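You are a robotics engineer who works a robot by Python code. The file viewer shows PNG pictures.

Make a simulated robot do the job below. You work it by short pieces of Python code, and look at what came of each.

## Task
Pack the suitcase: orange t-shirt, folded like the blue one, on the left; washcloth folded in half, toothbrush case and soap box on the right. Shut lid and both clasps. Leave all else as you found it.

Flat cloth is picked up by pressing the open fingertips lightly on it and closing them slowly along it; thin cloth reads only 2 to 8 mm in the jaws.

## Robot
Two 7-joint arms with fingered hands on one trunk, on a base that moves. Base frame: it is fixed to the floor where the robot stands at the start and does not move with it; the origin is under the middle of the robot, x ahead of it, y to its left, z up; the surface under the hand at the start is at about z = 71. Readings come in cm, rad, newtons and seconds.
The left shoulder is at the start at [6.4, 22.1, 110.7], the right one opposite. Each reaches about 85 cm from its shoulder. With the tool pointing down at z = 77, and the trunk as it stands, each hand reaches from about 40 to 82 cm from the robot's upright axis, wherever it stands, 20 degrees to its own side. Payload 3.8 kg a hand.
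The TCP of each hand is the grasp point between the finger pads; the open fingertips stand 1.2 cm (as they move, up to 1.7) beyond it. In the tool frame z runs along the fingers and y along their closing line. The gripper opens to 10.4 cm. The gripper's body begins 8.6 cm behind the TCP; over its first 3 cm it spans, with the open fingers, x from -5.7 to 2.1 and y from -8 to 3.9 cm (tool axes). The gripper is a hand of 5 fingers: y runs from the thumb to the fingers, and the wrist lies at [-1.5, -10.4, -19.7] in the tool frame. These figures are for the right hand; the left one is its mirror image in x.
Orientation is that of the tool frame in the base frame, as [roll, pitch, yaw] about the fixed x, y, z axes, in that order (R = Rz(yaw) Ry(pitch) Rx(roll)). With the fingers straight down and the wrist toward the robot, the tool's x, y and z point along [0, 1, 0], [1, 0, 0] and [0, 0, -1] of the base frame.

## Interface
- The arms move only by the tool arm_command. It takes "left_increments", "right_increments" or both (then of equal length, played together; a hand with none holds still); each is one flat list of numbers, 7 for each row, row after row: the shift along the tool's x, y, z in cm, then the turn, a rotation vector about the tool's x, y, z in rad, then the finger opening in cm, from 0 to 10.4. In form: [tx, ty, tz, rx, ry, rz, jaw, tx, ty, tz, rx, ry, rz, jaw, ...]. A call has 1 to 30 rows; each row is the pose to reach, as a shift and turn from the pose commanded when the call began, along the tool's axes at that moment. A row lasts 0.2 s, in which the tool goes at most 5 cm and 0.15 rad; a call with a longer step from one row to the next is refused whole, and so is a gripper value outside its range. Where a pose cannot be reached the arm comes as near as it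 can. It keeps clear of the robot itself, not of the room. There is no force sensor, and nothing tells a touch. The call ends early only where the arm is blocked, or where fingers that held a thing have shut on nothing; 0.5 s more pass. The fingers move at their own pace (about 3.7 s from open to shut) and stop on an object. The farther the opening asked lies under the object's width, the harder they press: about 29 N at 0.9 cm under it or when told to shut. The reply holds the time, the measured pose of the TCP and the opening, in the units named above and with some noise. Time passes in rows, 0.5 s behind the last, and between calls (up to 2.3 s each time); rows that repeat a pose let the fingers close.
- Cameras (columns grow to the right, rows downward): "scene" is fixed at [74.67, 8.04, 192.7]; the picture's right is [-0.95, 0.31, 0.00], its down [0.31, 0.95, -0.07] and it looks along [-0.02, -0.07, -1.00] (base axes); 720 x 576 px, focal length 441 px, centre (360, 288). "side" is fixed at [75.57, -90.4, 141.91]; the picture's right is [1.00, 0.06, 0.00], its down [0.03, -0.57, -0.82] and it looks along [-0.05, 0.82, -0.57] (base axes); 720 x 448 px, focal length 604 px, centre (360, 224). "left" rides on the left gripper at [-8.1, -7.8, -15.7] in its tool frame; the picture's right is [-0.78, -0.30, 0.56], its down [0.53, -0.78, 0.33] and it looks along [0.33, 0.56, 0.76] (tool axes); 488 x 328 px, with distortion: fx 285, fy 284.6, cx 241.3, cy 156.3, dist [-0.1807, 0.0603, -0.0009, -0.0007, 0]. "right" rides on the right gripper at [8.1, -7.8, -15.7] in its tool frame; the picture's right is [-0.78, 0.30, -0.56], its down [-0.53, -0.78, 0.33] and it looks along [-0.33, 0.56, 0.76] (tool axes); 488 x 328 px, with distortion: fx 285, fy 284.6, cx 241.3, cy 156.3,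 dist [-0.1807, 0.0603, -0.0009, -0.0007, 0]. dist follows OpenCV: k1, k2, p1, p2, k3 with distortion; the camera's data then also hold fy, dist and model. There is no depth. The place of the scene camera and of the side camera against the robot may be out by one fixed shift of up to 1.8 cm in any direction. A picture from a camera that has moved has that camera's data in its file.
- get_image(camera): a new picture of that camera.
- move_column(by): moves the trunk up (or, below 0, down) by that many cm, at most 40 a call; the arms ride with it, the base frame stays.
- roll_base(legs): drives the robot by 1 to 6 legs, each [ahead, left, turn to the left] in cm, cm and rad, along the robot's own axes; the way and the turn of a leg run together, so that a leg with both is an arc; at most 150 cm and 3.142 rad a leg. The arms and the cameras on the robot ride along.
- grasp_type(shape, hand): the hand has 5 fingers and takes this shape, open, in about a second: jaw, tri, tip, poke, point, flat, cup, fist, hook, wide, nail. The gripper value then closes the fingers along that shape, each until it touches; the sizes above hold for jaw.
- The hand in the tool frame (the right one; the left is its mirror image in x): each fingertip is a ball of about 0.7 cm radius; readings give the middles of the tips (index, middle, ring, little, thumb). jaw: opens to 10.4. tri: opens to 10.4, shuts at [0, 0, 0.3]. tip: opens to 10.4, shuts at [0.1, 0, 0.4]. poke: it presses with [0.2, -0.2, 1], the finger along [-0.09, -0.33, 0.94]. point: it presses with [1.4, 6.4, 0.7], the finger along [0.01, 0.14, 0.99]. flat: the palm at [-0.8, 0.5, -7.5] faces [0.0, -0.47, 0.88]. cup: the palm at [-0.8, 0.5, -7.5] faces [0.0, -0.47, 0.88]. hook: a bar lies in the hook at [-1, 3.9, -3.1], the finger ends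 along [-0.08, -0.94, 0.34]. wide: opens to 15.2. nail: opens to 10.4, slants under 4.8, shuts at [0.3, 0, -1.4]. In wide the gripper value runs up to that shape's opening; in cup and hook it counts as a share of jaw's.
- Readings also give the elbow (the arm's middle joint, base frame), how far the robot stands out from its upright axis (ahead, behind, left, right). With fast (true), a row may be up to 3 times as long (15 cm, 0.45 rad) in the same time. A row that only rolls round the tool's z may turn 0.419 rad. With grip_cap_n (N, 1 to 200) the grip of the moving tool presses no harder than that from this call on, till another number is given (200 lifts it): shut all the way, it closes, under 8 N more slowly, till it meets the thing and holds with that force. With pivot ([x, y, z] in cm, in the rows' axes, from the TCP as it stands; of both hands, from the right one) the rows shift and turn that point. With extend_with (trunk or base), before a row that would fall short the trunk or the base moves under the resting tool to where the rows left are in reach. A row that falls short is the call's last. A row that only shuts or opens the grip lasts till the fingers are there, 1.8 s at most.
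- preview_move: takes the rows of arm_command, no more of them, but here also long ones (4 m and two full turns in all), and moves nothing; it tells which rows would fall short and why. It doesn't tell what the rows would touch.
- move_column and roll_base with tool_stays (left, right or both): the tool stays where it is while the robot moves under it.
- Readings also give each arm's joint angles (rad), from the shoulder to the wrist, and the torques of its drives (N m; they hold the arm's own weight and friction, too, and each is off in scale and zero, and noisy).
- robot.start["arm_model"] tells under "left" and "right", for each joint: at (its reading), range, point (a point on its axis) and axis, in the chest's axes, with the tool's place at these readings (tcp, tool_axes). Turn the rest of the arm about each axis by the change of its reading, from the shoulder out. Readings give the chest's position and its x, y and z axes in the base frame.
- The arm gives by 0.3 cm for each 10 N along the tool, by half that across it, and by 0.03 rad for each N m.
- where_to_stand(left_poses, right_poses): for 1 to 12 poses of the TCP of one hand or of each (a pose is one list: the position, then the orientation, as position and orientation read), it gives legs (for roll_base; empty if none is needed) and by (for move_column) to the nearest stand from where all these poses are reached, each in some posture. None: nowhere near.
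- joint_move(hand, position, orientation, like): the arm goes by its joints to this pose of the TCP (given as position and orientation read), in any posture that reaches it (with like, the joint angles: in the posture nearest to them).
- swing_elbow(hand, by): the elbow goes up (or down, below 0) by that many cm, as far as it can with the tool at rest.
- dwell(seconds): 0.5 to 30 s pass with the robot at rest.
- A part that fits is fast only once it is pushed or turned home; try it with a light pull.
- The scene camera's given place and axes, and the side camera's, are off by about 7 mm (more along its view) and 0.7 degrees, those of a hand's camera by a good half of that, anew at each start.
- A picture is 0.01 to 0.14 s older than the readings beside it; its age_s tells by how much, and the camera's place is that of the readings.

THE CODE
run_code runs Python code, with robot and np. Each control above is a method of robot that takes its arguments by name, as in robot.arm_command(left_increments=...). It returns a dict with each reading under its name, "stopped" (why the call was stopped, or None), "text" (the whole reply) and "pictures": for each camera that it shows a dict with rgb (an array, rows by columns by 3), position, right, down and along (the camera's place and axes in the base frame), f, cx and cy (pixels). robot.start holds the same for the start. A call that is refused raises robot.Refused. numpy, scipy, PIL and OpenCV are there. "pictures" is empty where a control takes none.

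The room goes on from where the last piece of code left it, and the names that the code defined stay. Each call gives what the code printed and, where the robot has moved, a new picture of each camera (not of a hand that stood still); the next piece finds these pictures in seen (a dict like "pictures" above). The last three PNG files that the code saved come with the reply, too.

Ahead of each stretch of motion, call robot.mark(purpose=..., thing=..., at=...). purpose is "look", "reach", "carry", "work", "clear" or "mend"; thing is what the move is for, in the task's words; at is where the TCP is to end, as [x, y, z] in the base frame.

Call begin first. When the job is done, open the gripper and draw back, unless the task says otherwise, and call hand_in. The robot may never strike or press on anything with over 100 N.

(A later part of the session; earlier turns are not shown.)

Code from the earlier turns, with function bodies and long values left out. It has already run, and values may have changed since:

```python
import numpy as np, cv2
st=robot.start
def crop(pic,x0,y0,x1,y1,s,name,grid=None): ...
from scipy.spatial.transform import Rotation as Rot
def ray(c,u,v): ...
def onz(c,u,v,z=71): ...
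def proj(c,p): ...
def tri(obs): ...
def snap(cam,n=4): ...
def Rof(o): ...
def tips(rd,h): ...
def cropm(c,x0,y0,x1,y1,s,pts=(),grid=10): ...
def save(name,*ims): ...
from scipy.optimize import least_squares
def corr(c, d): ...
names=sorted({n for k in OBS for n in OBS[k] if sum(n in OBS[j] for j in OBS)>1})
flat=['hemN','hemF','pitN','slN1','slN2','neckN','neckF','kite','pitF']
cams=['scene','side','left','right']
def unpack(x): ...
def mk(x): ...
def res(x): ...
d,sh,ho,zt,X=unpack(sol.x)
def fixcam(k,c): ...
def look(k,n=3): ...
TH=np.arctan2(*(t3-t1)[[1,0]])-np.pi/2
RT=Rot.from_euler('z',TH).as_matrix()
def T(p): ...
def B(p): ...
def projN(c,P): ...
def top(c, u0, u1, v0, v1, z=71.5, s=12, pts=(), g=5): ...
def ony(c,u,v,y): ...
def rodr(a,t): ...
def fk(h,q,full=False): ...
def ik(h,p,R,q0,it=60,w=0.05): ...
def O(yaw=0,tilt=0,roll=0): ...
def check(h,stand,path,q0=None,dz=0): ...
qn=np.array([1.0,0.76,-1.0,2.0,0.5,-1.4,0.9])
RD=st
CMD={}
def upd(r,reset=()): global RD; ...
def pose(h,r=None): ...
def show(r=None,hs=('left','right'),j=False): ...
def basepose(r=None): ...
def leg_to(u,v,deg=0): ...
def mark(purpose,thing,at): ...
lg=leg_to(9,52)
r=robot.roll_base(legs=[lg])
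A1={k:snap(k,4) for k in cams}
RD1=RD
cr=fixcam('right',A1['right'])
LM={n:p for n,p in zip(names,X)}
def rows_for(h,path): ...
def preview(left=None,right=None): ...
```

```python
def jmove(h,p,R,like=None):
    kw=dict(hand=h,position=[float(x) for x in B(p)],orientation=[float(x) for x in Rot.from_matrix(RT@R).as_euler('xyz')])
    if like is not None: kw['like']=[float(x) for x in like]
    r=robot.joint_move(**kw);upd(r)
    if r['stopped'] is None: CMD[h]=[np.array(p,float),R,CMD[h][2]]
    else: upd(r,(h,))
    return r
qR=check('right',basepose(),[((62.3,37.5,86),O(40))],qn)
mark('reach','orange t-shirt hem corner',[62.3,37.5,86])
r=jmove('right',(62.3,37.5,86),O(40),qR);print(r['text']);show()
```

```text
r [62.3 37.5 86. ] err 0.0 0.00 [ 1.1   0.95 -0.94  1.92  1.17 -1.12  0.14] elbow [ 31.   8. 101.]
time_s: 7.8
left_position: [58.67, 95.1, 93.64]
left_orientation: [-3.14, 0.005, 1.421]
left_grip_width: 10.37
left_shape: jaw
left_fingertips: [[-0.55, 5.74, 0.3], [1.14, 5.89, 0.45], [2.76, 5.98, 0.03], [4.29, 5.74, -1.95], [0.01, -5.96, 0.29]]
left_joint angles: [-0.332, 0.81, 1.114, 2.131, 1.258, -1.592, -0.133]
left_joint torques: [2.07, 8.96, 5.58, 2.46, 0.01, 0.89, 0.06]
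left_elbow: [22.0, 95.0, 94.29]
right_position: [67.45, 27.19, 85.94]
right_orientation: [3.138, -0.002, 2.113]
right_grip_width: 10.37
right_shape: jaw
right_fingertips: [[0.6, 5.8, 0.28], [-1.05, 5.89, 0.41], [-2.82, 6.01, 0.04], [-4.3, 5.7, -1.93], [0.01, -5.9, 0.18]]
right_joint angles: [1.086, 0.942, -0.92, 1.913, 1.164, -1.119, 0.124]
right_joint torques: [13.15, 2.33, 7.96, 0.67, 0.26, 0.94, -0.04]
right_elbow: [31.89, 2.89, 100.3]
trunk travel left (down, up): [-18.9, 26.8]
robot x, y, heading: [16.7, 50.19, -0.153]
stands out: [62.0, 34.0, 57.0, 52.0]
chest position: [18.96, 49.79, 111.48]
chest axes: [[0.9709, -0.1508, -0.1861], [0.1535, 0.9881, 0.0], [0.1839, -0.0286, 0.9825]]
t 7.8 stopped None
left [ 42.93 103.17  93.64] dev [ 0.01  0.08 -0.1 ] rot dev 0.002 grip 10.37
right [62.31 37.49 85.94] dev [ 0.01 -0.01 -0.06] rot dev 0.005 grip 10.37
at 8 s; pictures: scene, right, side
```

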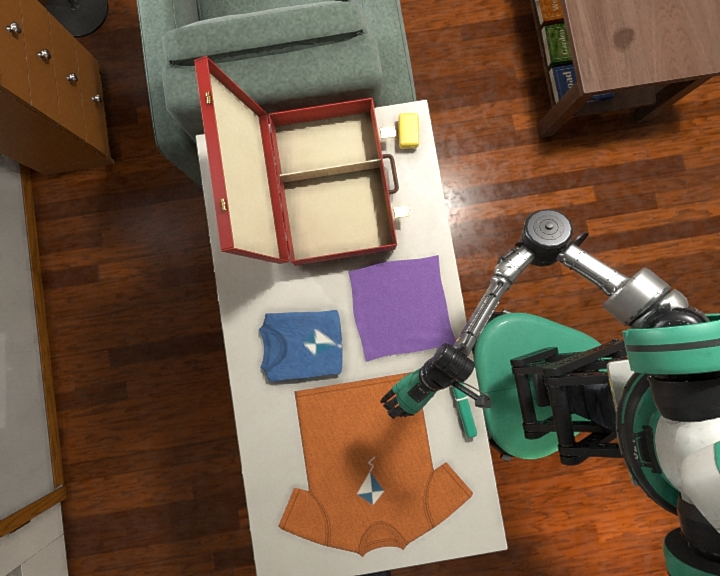

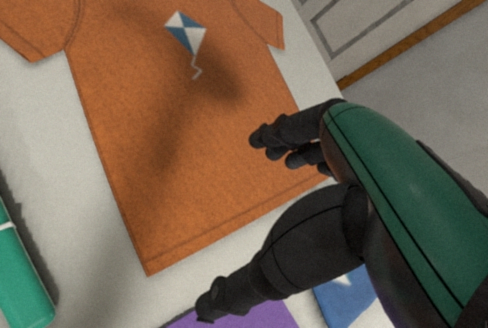

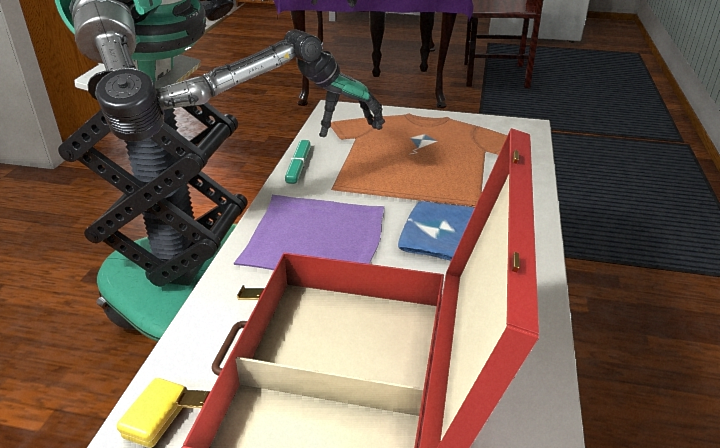

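```python
from scipy.interpolate import PchipInterpolator
A2={'right':snap('right',4),'side':snap('side',3),'scene':snap('scene',3)};RD2=RD
def plan(wp,v=3.5,w=0.12,ease=True,jv=0.55):
    # wp: {hand:[(p,R,jaw),...]} equal lengths -> dense rows
    hs=list(wp);n=len(wp[hs[0]]);D={}
    for h in hs:
        p0,Rc,j0=CMD[h]
        D[h]=np.array([np.r_[p0,0,0,0,j0]]+[np.r_[p,Rot.from_matrix(R@Rc.T).as_rotvec(),j] for p,R,j in wp[h]],float)
    vs=np.broadcast_to(v,(n,))
    dt=np.array([max([1e-3]+[max(np.linalg.norm(D[h][i+1,:3]-D[h][i,:3])/vs[i],np.linalg.norm(D[h][i+1,3:6]-D[h][i,3:6])/w,abs(D[h][i+1,6]-D[h][i,6])/jv) for h in hs]) for i in range(n)])
    tt=np.r_[0,np.cumsum(dt)];N=max(1,int(np.ceil(tt[-1]+(1.5 if ease and tt[-1]>2 else 0)-1e-6)))
    while True:
        wt=np.ones(N)
        if ease and N>3: wt[0]=wt[-1]=0.4;wt[1]*=0.85;wt[-2]*=0.85
        s=np.cumsum(wt)/wt.sum()*tt[-1];out={};ok=True
        for h in hs:
            Y=PchipInterpolator(tt,D[h],axis=0)(s);Rc=CMD[h][1]
            out[h]=[(y[:3],Rot.from_rotvec(y[3:6]).as_matrix()@Rc,float(np.clip(y[6],0,15.2))) for y in Y]
            pp,RR=CMD[h][0],Rc
            for p,R,j in out[h]:
                if np.linalg.norm(p-pp)>4.9 or np.linalg.norm(Rot.from_matrix(R@RR.T).as_rotvec())>0.147: ok=False
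                pp,RR=p,R
        if ok: return out
        N+=1
def play(rows,**kw):
    hs=list(rows);N=len(rows[hs[0]]);r=None
    for a in range(0,N,30):
        args={h+'_increments':rows_for(h,rows[h][a:a+30]) for h in hs}
        r=robot.arm_command(**args,**kw);upd(r)
        for h in hs:
            p,R,j=rows[h][a:a+30][-1];CMD[h]=[np.array(p,float),R,j]
        if r['stopped'] or any(np.linalg.norm(pose(h)[0]-CMD[h][0])>1.5 for h in hs):
            print('!!',r['text']);upd(r,hs);return r
    return r
def go(left=None,right=None,v=3.5,w=0.12,ease=True,jv=0.55,**kw):
    wp={h:x for h,x in (('left',left),('right',right)) if x}
    return play(plan(wp,v,w,ease,jv),**kw)
L=[((50,80,84),O(-10),7.5),((54.3,66.5,75.5),O(-15),5.5)]
Rr=[((62.3,37.5,80),O(40),7.5),((62.3,37.5,75.5),O(40),5.5)]
pv=robot.preview_move(left_increments=rows_for('left',L),right_increments=rows_for('right',Rr));print(pv['text'])
if 'short' not in pv['text']:
    mark('reach','orange t-shirt sleeve and hem corner',[54.3,66.5,75.5])
    r=go(L,Rr);show(j=True)
```

```text
every row is in reach
left fingertips at the last pose, as now bent (base frame): [[69.1, 54.3, 75.2], [69.9, 55.8, 75.1], [70.7, 57.3, 75.5], [71.1, 58.8, 77.4], [58.7, 59.6, 75.3]]
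right fingertips at the last pose, as now bent (base frame): [[72.1, 30.7, 75.2], [73.1, 29.3, 75.1], [74.0, 27.9, 75.5], [74.5, 26.4, 77.4], [62.4, 24.2, 75.3]]
t 11.0 stopped None
left [54.32 66.54 75.47] dev [ 0.02  0.04 -0.03] rot dev 0.006 grip 5.3
   q [0.346, 0.712, -0.527, 2.189, 0.401, -1.295, 0.538] tq [9.16, 3.01, 4.6, 5.26, -0.76, 0.91, 0.04] 
   tips [[-0.56, 3.46, 0.37], [1.1, 3.39, 0.38], [2.74, 3.54, -0.08], [4.28, 3.75, -1.25], [0.0, -3.42, 0.3]] elbow [20.8  92.23 88.3 ]
right [62.33 37.48 75.4 ] dev [ 0.03 -0.02 -0.1 ] rot dev 0.006 grip 5.5
   q [0.927, 0.901, -0.995, 1.801, 1.031, -0.913, 0.075] tq [12.47, 2.58, 7.88, 1.97, 0.28, 1.08, 0.03] 
   tips [[0.61, 3.5, 0.47], [-1.1, 3.51, 0.48], [-2.66, 3.57, -0.05], [-4.3, 3.63, -1.2], [0.02, -3.51, 0.2]] elbow [29.67  8.79 96.88]
at 11 s; pictures: scene, right, left, side
```

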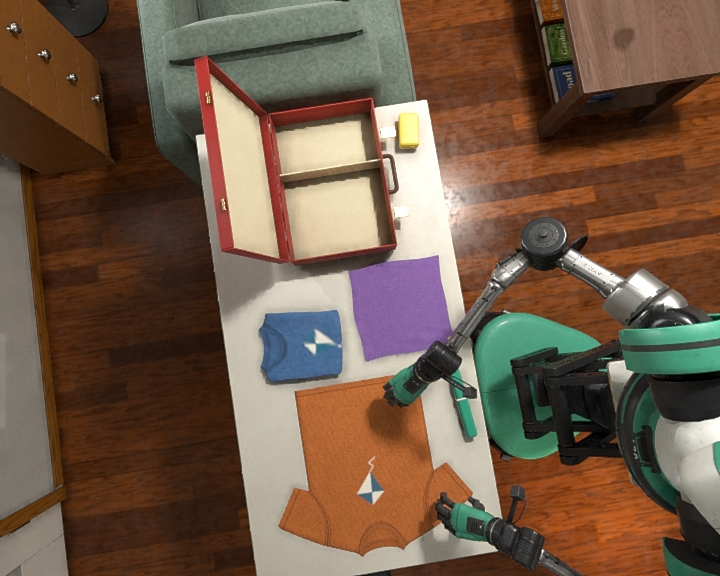

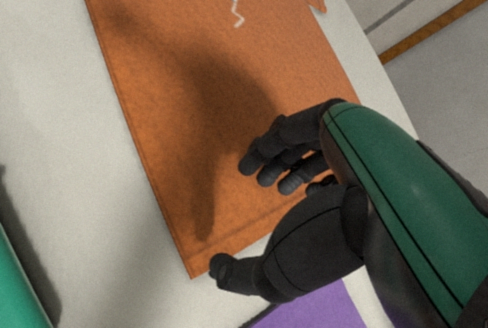

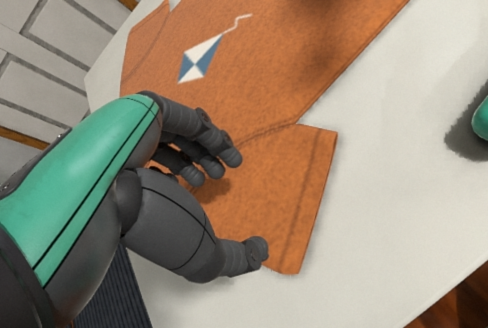

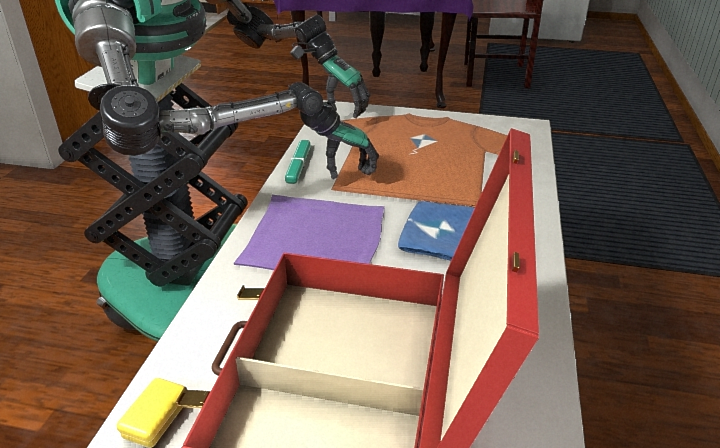

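```python
A3={k:snap(k,4) for k in cams};RD3=RD
cl=fixcam('left',A3['left']);cr=fixcam('right',A3['right'])
def drop(h): 
    t=tips(RD,h).copy();t[:,2]=71.5;return list(t)
save('a.png',cropm(cl,160,0,400,300,3.6,[LM[n] for n in flat]+list(tips(RD,'left'))+drop('left'),grid=20))
save('b.png',cropm(cr,100,0,360,320,3.4,[LM[n] for n in flat]+list(tips(RD,'right'))+drop('right'),grid=20))
save('c.png',cropm(fixcam('side',A3['side']),310,70,400,200,7,list(tips(RD,'right'))+list(tips(RD,'left'))))
```

```text
at 11 s; pictures: a.png, b.png, c.png
```

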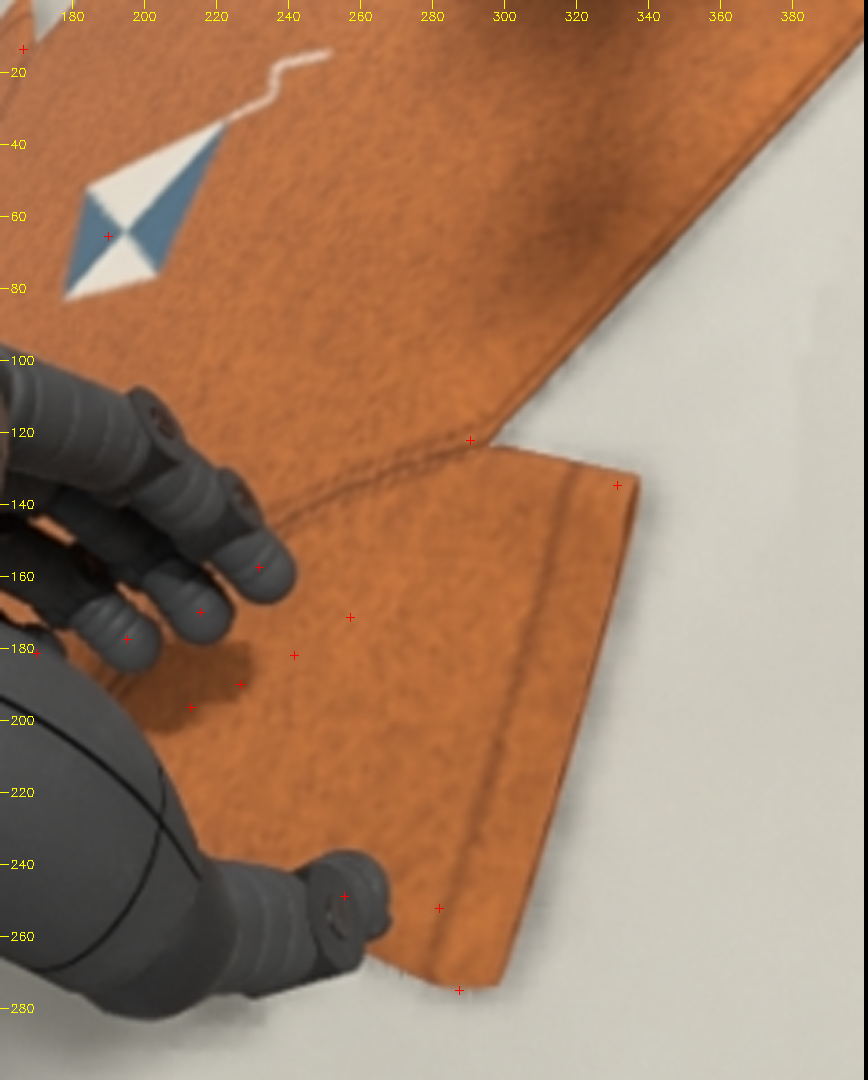

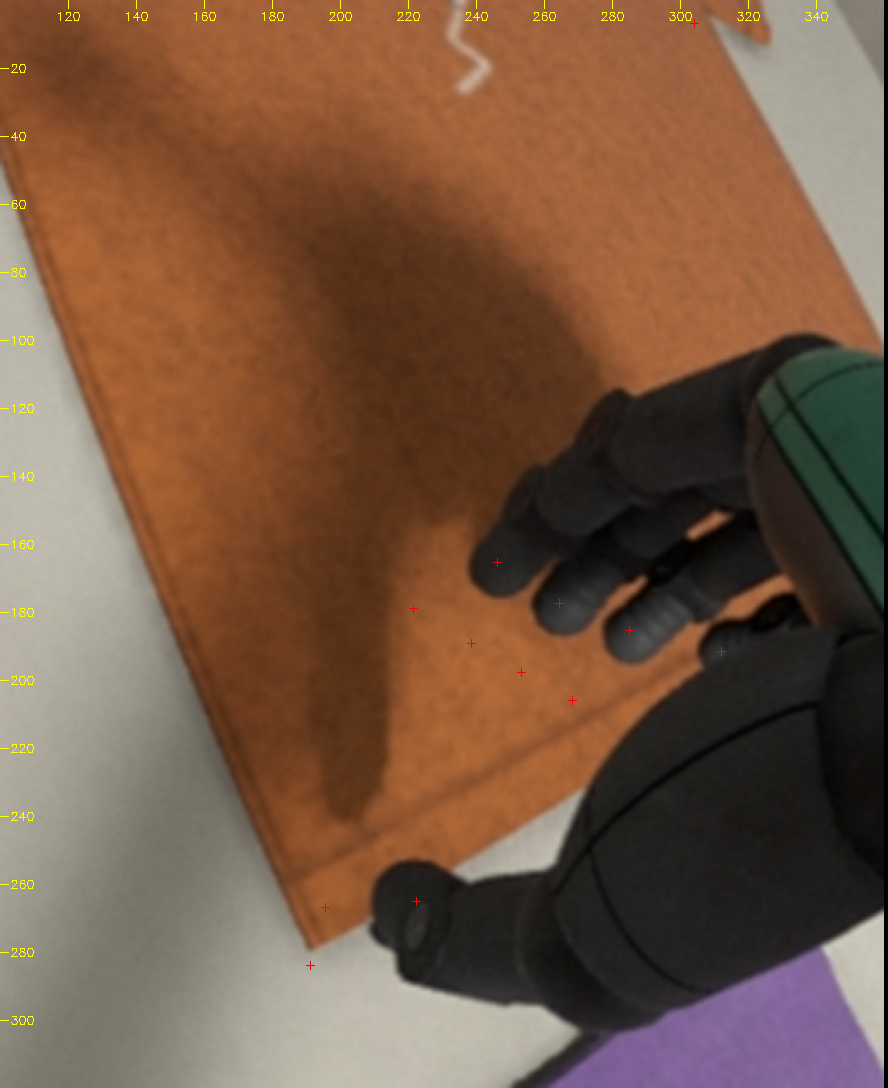

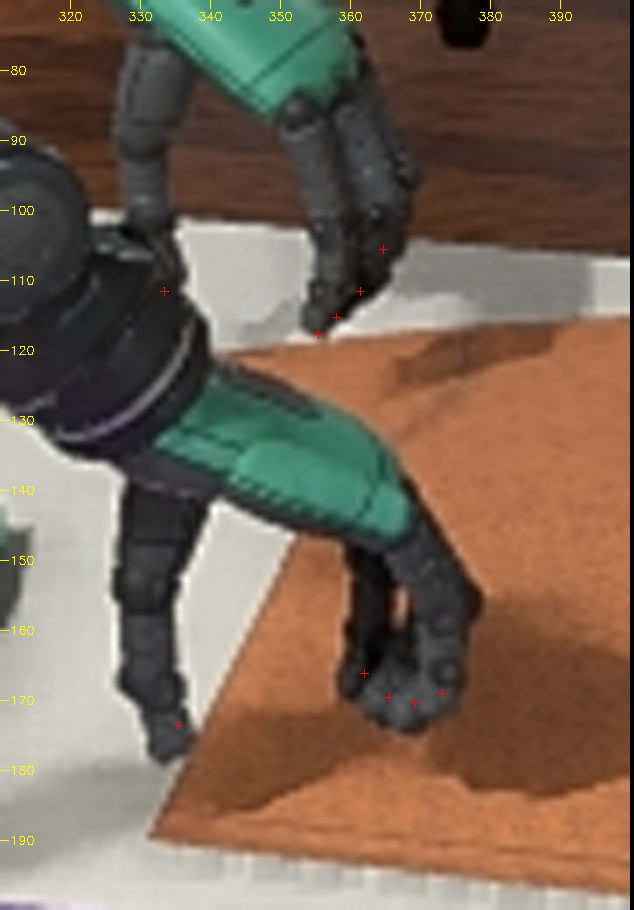

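```python
def fitoff(items):
    # items: (cam, point3d, uv, kind, sigma) kind 'cam' = camera rides on the hand, 'pt' = point rides on the hand
    def f(o):
        r=list(o/0.6)
        for c,p,uv,kind,s in items:
            r+=list((proj(c,np.array(p)+(-o if kind=='cam' else o))-uv)/s)
        return np.array(r)
    s=least_squares(f,np.zeros(3));print('off(table axes)',T(s.x),'sd',np.diag(np.linalg.inv(s.jac.T@s.jac))**.5,'res',s.fun[3:]);return s.x
sd3=fixcam('side',A3['side'])
oL=fitoff([(cl,LM['kite'],(194.4,64.4),'cam',1.5),(cl,LM['pitN'],(295.3,123.9),'cam',1.5),(cl,LM['slN1'],(338,132.5),'cam',1.5),(cl,LM['pitF'],(169.7,13.3),'cam',1.5),(sd3,tips(RD,'left')[0],(355.6,115.7),'pt',0.8)])
oR=fitoff([(cr,LM['hemN'],(191.2,279.4),'cam',1.5),(cr,LM['pitF'],(308.2,4.1),'cam',2),(sd3,tips(RD,'right')[4],(334.2,175.8),'pt',0.8),(sd3,tips(RD,'right')[2],(367.7,171.6),'pt',1)])
for uv in [(298.9,273.9),(288,274),(338,132.5)]: print(T(onz(cl,*uv,71.5-oL[2])))
print(T(onz(cr,191.2,279.4,71.5-oR[2])))
```

```text
off(table axes) [0.06 0.36 0.38] sd [0.12 0.07 0.14] res [-0.03  0.6   0.57 -1.6  -0.77  0.94  0.08  0.15  0.51  0.23]
off(table axes) [-0.12 -0.32 -0.27] sd [0.09 0.09 0.13] res [ 0.91 -0.28 -1.61  0.01  0.55 -0.66  0.77  0.59]
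[49.14 67.46 71.12]
[49.64 68.13 71.12]
[54.93 58.42 71.12]
[58.87 34.7  71.77]
at 11 s; pictures: none, as the robot has not moved
```

```python
mark('reach','orange t-shirt sleeve and hem corner',[54.3,66.2,71.9])
r=go([((54.3,66.2,73),O(-15,.6),5.5),((54.3,66.2,71.9),O(-15,.6),5.5)],[((62.6,37.95,73.65),O(40,2),5.5),((62.6,37.95,72.55),O(40,2),5.5)],v=[1.2,0.5]);show(j=True)
```

```text
t 12.5 stopped None
left [54.27 66.27 71.98] dev [-0.03  0.07  0.08] rot dev 0.006 grip 5.42
   q [0.298, 0.698, -0.56, 2.122, 0.34, -1.187, 0.531] tq [7.3, 2.44, 3.86, 4.15, -0.51, 0.43, -0.03] 
   tips [[-0.56, 3.46, 0.37], [1.1, 3.39, 0.38], [2.74, 3.54, -0.08], [4.28, 3.75, -1.25], [-0.03, -3.49, 0.29]] elbow [19.66 91.85 87.7 ]
right [62.63 37.99 72.72] dev [0.03 0.04 0.17] rot dev 0.007 grip 5.5
   q [0.883, 0.869, -1.009, 1.751, 0.991, -0.833, 0.059] tq [11.83, 2.4, 6.18, 1.23, 0.32, 0.76, -0.03] 
   tips [[0.61, 3.5, 0.47], [-1.1, 3.51, 0.48], [-2.66, 3.57, -0.05], [-4.3, 3.63, -1.2], [0.0, -3.55, 0.37]] elbow [29.48  9.47 95.81]
at 12 s; pictures: scene, right, left, side
```

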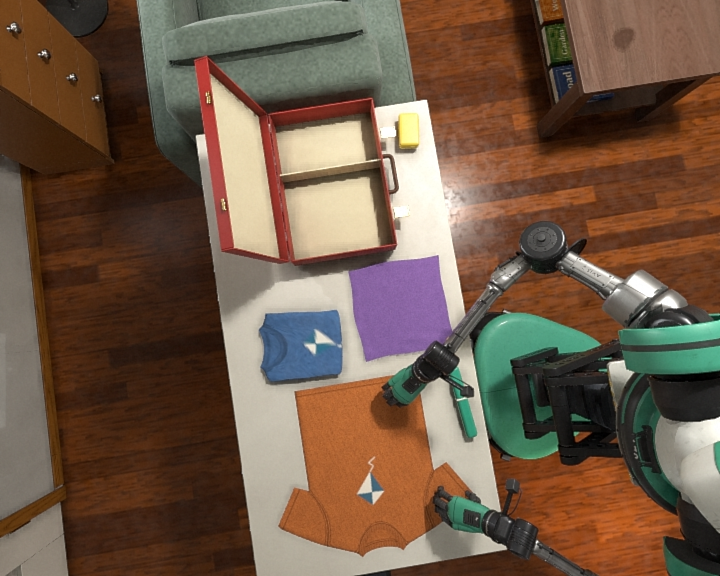

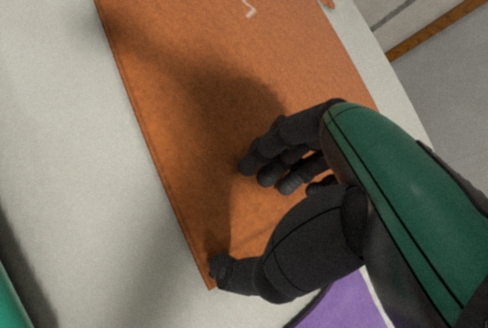

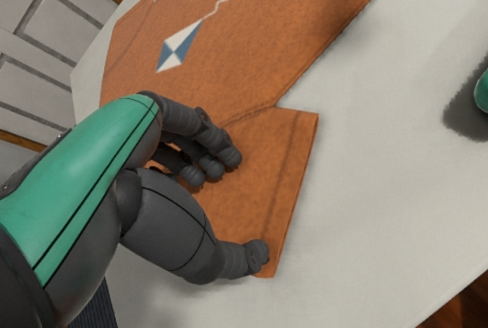

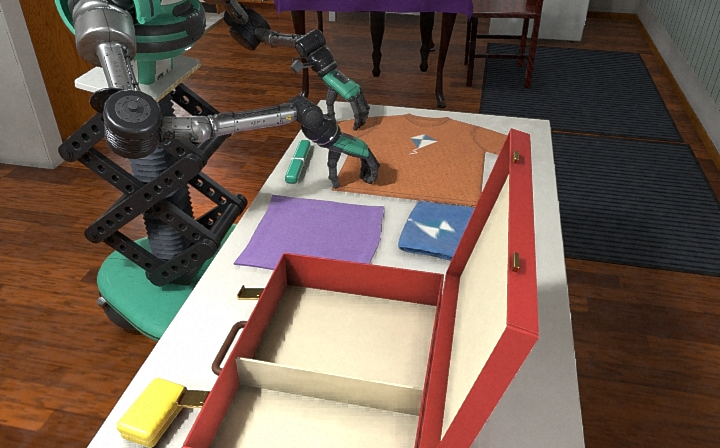

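```python
LOG=[st,RD1,RD2,RD3]
def pinch_rows(h,share=0.5,dz=-0.08,step=0.45,n=None):
    p0,R,j0=CMD[h];y=R[:,1].copy();y[2]=0;y/=np.linalg.norm(y)
    n=n or int(np.ceil((j0-1.4)/step));js=list(np.linspace(j0,1.4,n+1)[1:])+[0,0,0]
    act=js[:n]+[0.85,0.5,0.5]
    return [(p0+y*share*(j0-a)+[0,0,dz],R,j) for j,a in zip(js,act)]
mark('work','orange t-shirt: pinch sleeve and hem corner',[56.7,65.6,71.8])
r=play({'left':pinch_rows('left'),'right':pinch_rows('right')});show(j=True)
def hands(name='a.png',s=3):
    cl=look('left',2);cr=look('right',2)
    save(name,cropm(cl,140,80,350,310,s,grid=0),cropm(cr,130,80,340,310,s,grid=0))
hands()
```

```text
t 15.5 stopped None
left [56.64 65.57 71.93] dev [-0.07  0.02  0.11] rot dev 0.004 grip 0.86
   q [0.37, 0.641, -0.581, 2.04, 0.342, -1.192, 0.506] tq [8.59, 3.11, 4.02, 4.07, -0.74, 0.31, -0.05] 
   tips [[-0.58, 1.3, 0.4], [1.04, 0.85, 0.18], [2.73, 0.84, 0.02], [4.33, 1.03, -1.23], [-0.08, -0.02, -0.18]] elbow [21.5  90.43 87.1 ]
right [64.46 39.6  72.61] dev [-0.06  0.04  0.14] rot dev 0.006 grip 0.97
   q [0.92, 0.787, -1.018, 1.67, 0.981, -0.848, 0.044] tq [11.95, 2.27, 6.26, 1.32, 0.09, 0.69, -0.04] 
   tips [[0.41, 1.32, 0.36], [-1.12, 1.0, 0.16], [-2.7, 0.91, -0.03], [-4.23, 0.97, -1.24], [-0.11, -0.05, -0.13]] elbow [31.13 11.24 95.  ]
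at 16 s; pictures: scene, right, left, side, a.png
```

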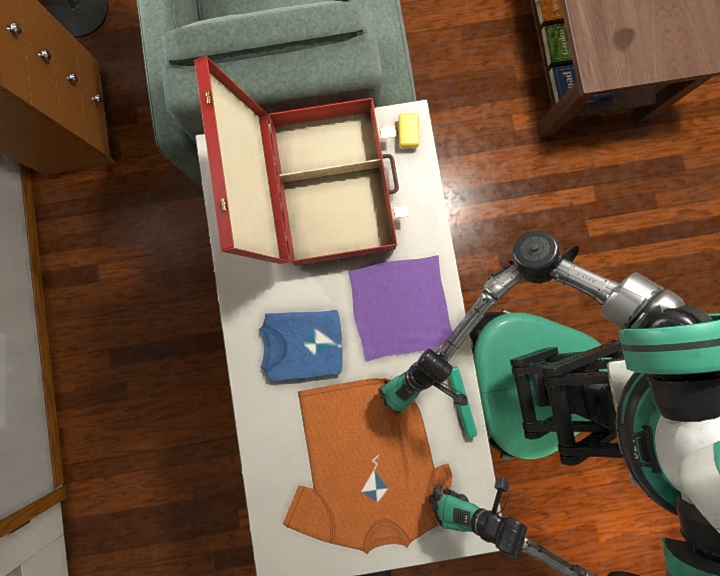

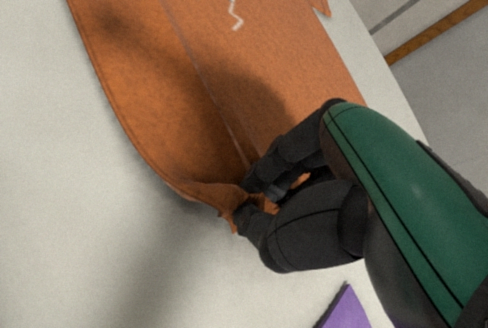

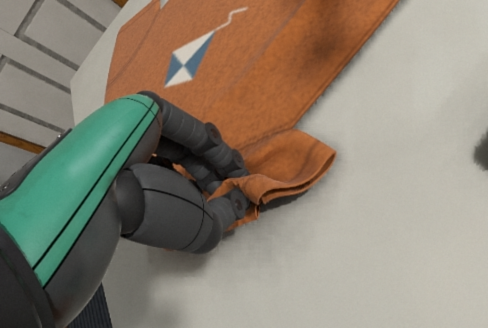

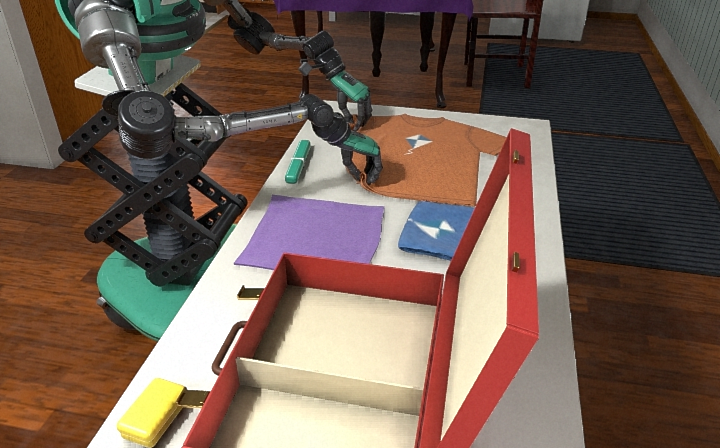

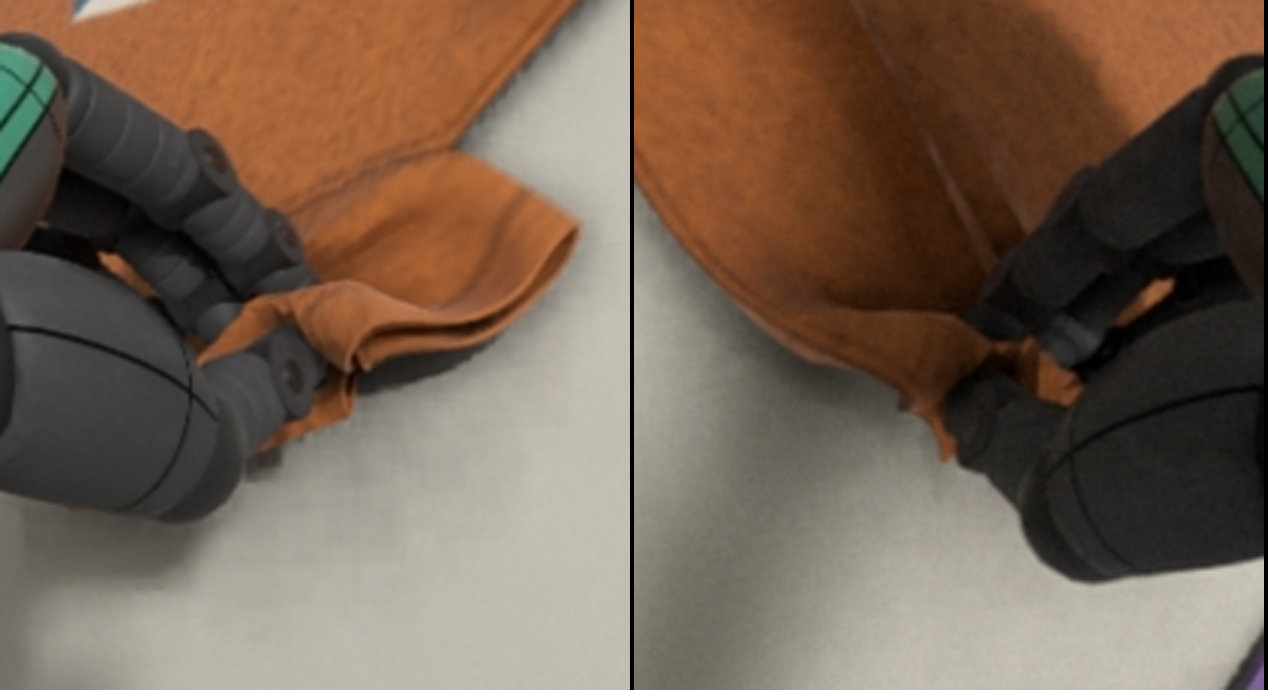

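```python
LOG.append(RD)
mark('work','orange t-shirt: lift to turn it over',[58.5,65.5,98])
r=go([((57.3,65.5,77),O(-15,1),0),((58.5,65.5,88),O(-15,4),0),((58.5,65.5,98),O(-15,6),0)],
     [((64,39.6,75.5),O(40,2),0),((62,39.6,82),O(38,4),0),((60,39.6,90.8),O(35,6),0)],v=2.2);show(j=True);LOG.append(RD)
def views(name='b.png'):
    sd=look('side',2);sc=look('scene',2)
    save(name,cropm(sd,260,20,540,240,3,grid=0))
    save('c.png',top(sc,40,110,20,88,s=12))
hands();views()
```

```text
t 19.2 stopped None
left [58.51 65.61 98.01] dev [0.01 0.11 0.01] rot dev 0.003 grip 0.16
   q [0.885, 0.552, -0.403, 2.225, 0.661, -1.791, 0.508] tq [13.52, 1.32, 4.53, 2.26, -0.67, 0.83, -0.05] 
   tips [[-1.4, 1.19, 0.42], [1.12, 0.48, 0.17], [2.69, 0.41, 0.02], [4.34, 0.66, -1.15], [-0.41, 0.22, -0.04]] elbow [33.1  88.76 93.  ]
right [60.01 39.61 90.79] dev [ 0.01  0.01 -0.01] rot dev 0.003 grip 0.59
   q [1.058, 0.986, -0.833, 2.112, 1.061, -1.148, 0.363] tq [11.74, 2.55, 7.95, 0.33, 0.12, 1.15, 0.03] 
   tips [[0.37, 1.39, 0.36], [-1.15, 0.89, 0.21], [-2.72, 0.59, 0.06], [-4.25, 0.78, -1.25], [0.04, -0.03, -0.19]] elbow [ 29.97   7.02 100.68]
at 20 s; pictures: scene, right, left, side, a.png, b.png, c.png
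```

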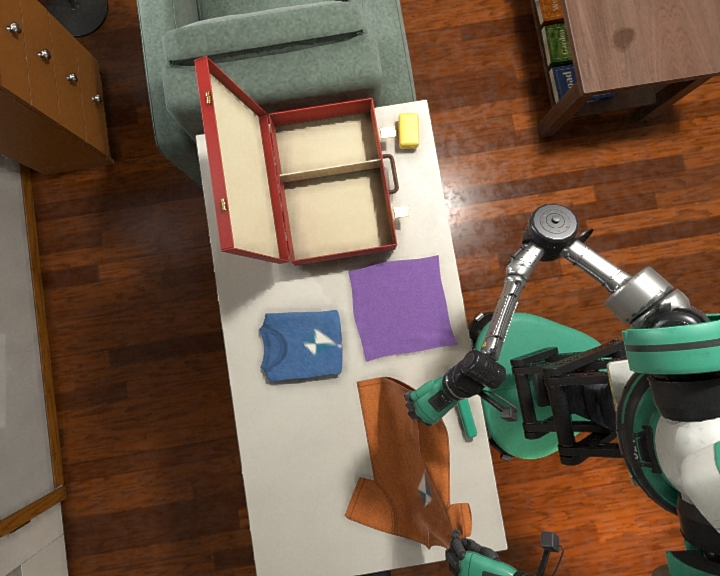

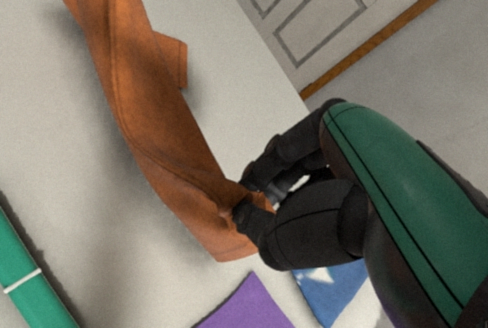

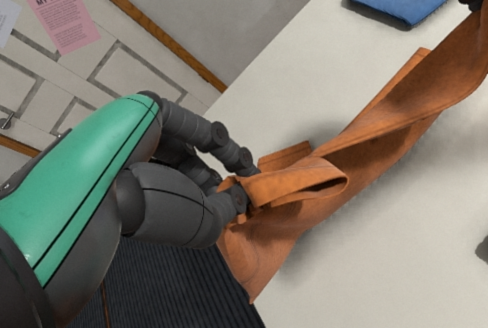

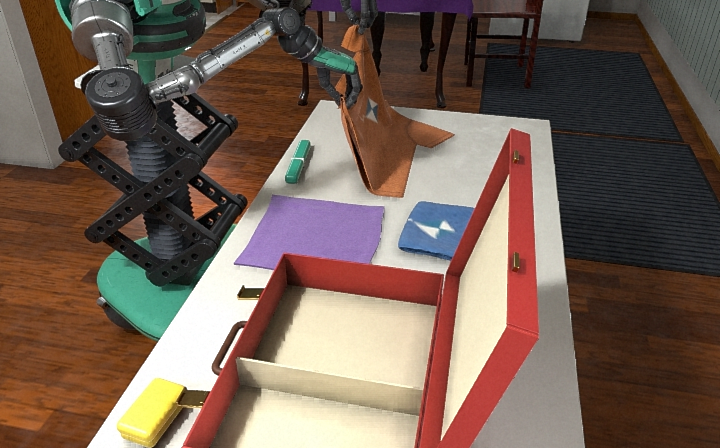

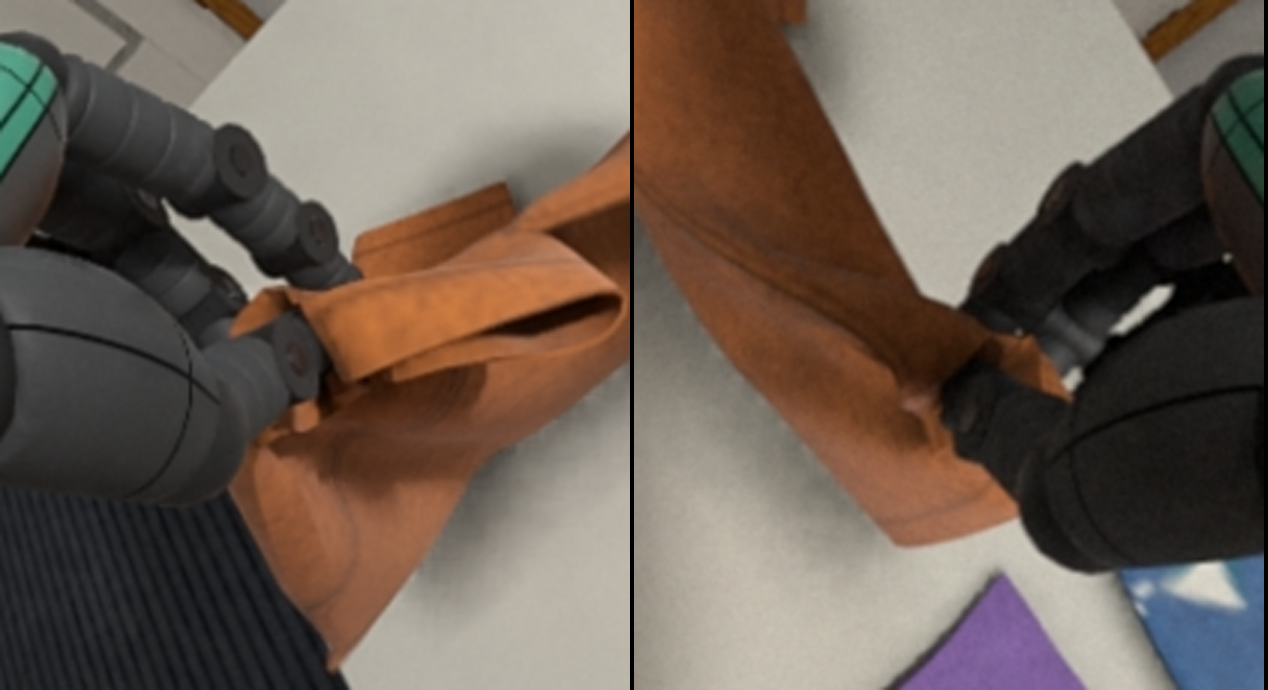

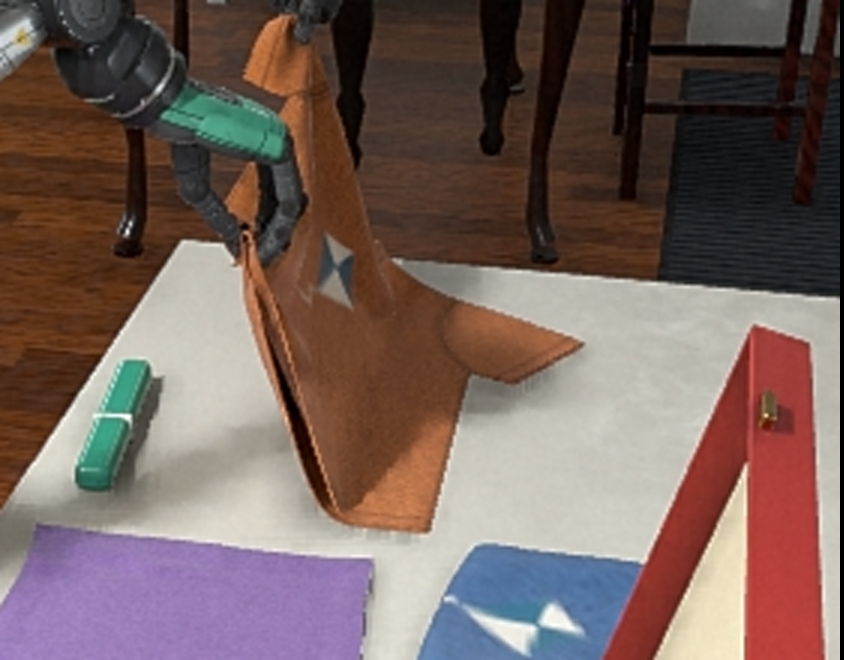

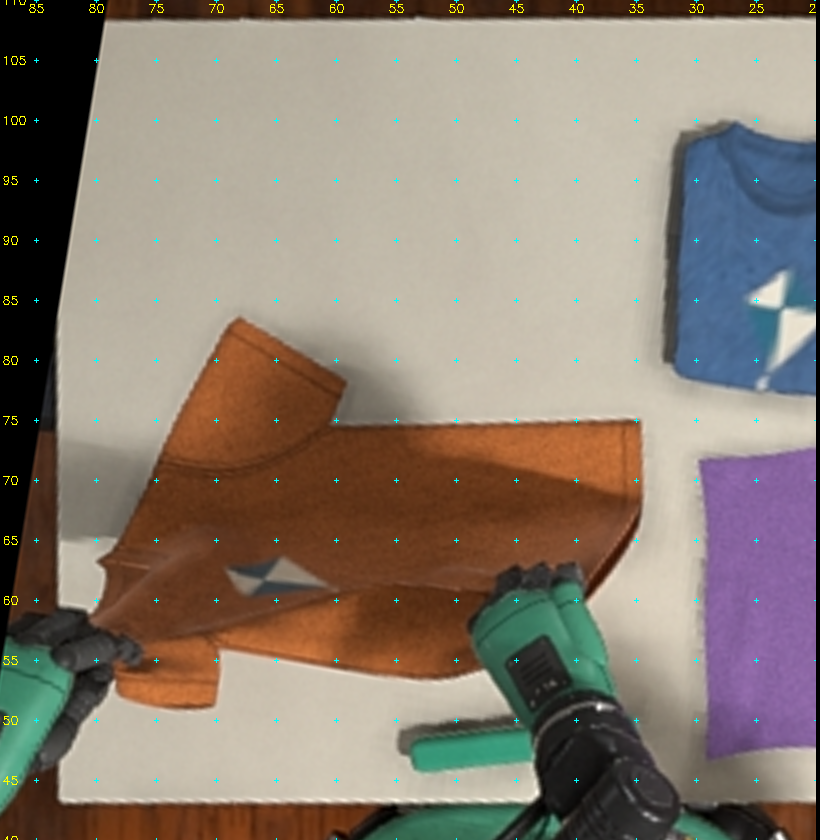

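```python
mark('work','orange t-shirt: lift to turn it over',[48.5,65.6,115.5])
r=go([((56.5,65.6,107),O(-15,7),0),((48.5,65.6,115.5),O(-15,8),0)],
     [((57,39.7,99.8),O(32,7),0),((48.5,39.7,108.3),O(30,8),0)],v=2.0);show(j=True);LOG.append(RD)
sd=look('side',2);save('b.png',cropm(sd,220,0,460,220,4,grid=20,pts=[B((u,68,71.3)) for u in (45,50,55,60)]));hands()
```

```text
t 23.0 stopped None
left [ 48.53  65.7  115.41] dev [ 0.03  0.1  -0.09] rot dev 0.004 grip 0.2
   q [1.827, 0.951, -0.777, 2.272, 1.47, -1.785, 0.96] tq [10.85, 0.09, 5.21, -3.31, -1.16, 0.41, -0.06] 
   tips [[-0.5, 1.46, 0.49], [1.08, 0.59, 0.15], [2.69, 0.41, 0.02], [4.34, 0.66, -1.15], [-0.22, 0.32, -0.06]] elbow [ 33.01  96.92 114.09]
right [ 48.56  39.67 108.24] dev [ 0.06 -0.03 -0.06] rot dev 0.006 grip 0.59
   q [1.396, 1.031, -0.567, 2.407, 1.417, -1.59, 0.703] tq [10.34, 0.68, 5.79, -3.49, -0.18, 0.85, -0.02] 
   tips [[0.37, 1.39, 0.36], [-1.15, 0.89, 0.21], [-2.63, 0.53, 0.04], [-4.25, 0.78, -1.25], [0.04, -0.03, -0.19]] elbow [ 31.18   5.9  107.21]
at 24 s; pictures: scene, right, left, side, b.png, a.png
```

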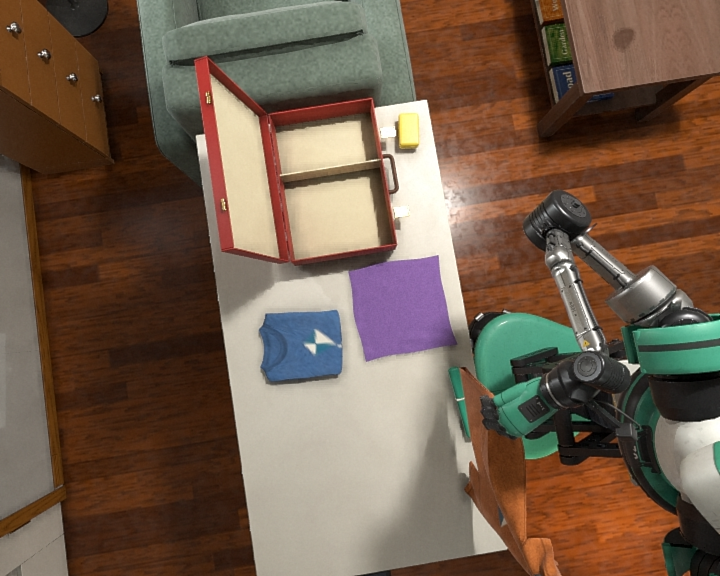

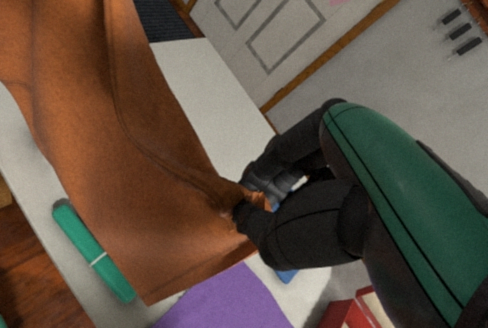

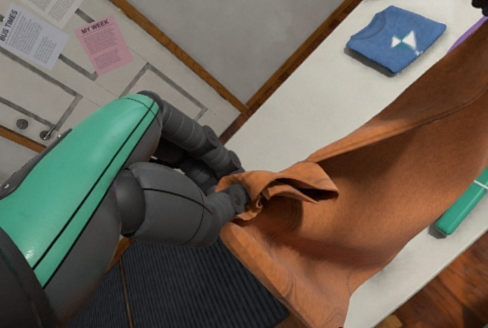

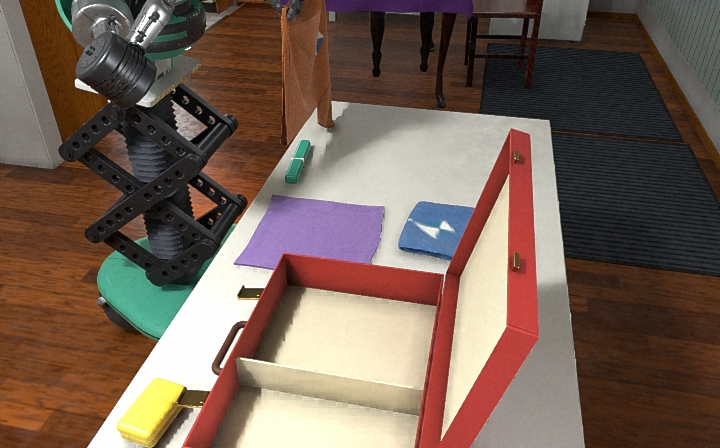

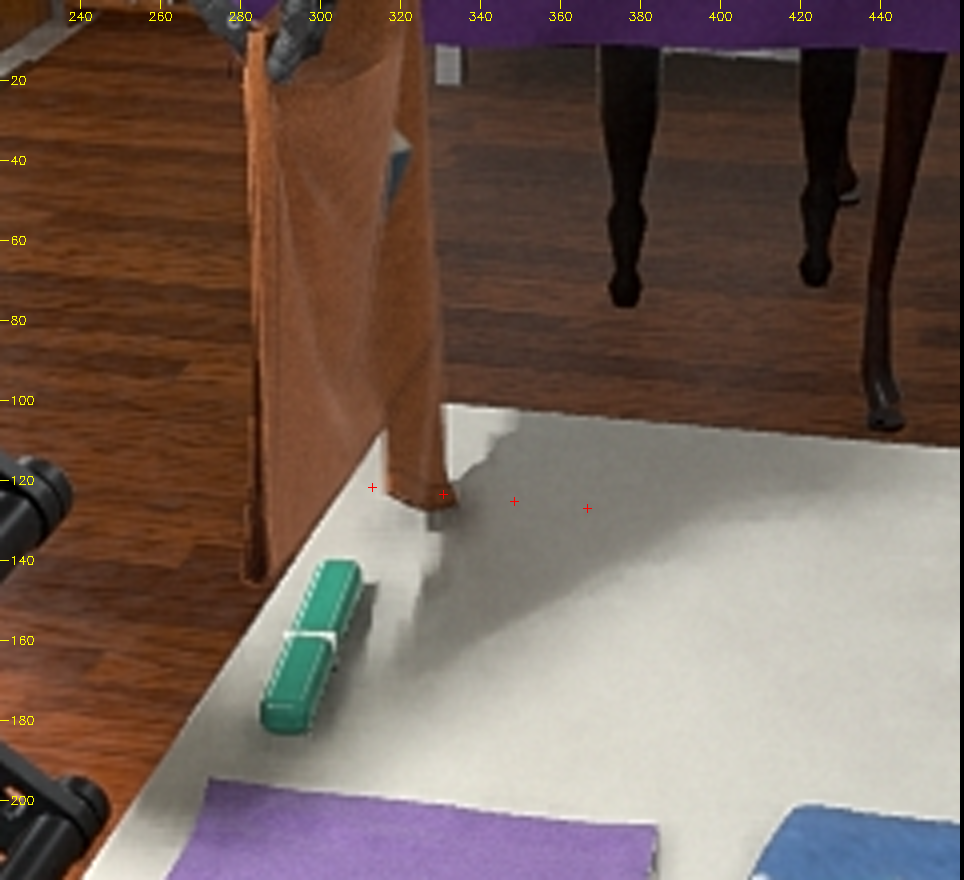

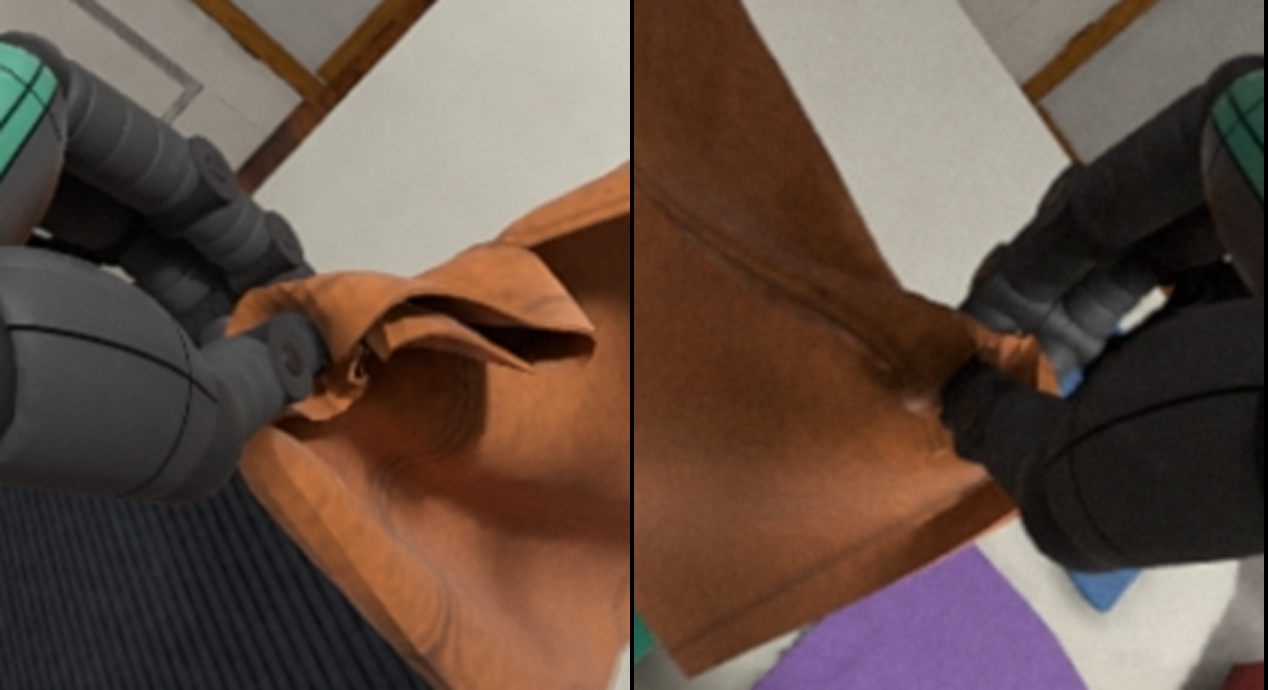

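```python
sc=look('scene',3);cr=look('right',3);cl=look('left',3)
save('a.png',cropm(sc,440,350,570,576,4,grid=10),cropm(cr,0,0,200,328,2.7,grid=20))
p,e=tri([(sd,283.5,146),(cr,147,305),(sc,465,367.5)]);print('hem corner',T(p),e)
p,e=tri([(sd,334,125),(sc,465,491)]);print('tip',T(p),e)
p,e=tri([(sd,316.5,123),(sc,475,462)]);print('sl1',T(p),e)
```

```text
hem corner [48.18 34.18 81.33] [0.17, 0.14, 0.28]
tip [51.34 66.88 71.55] [0.14, 0.14]
sl1 [48.55 58.74 75.58] [0.17, 0.17]
at 25 s; pictures: a.png
```

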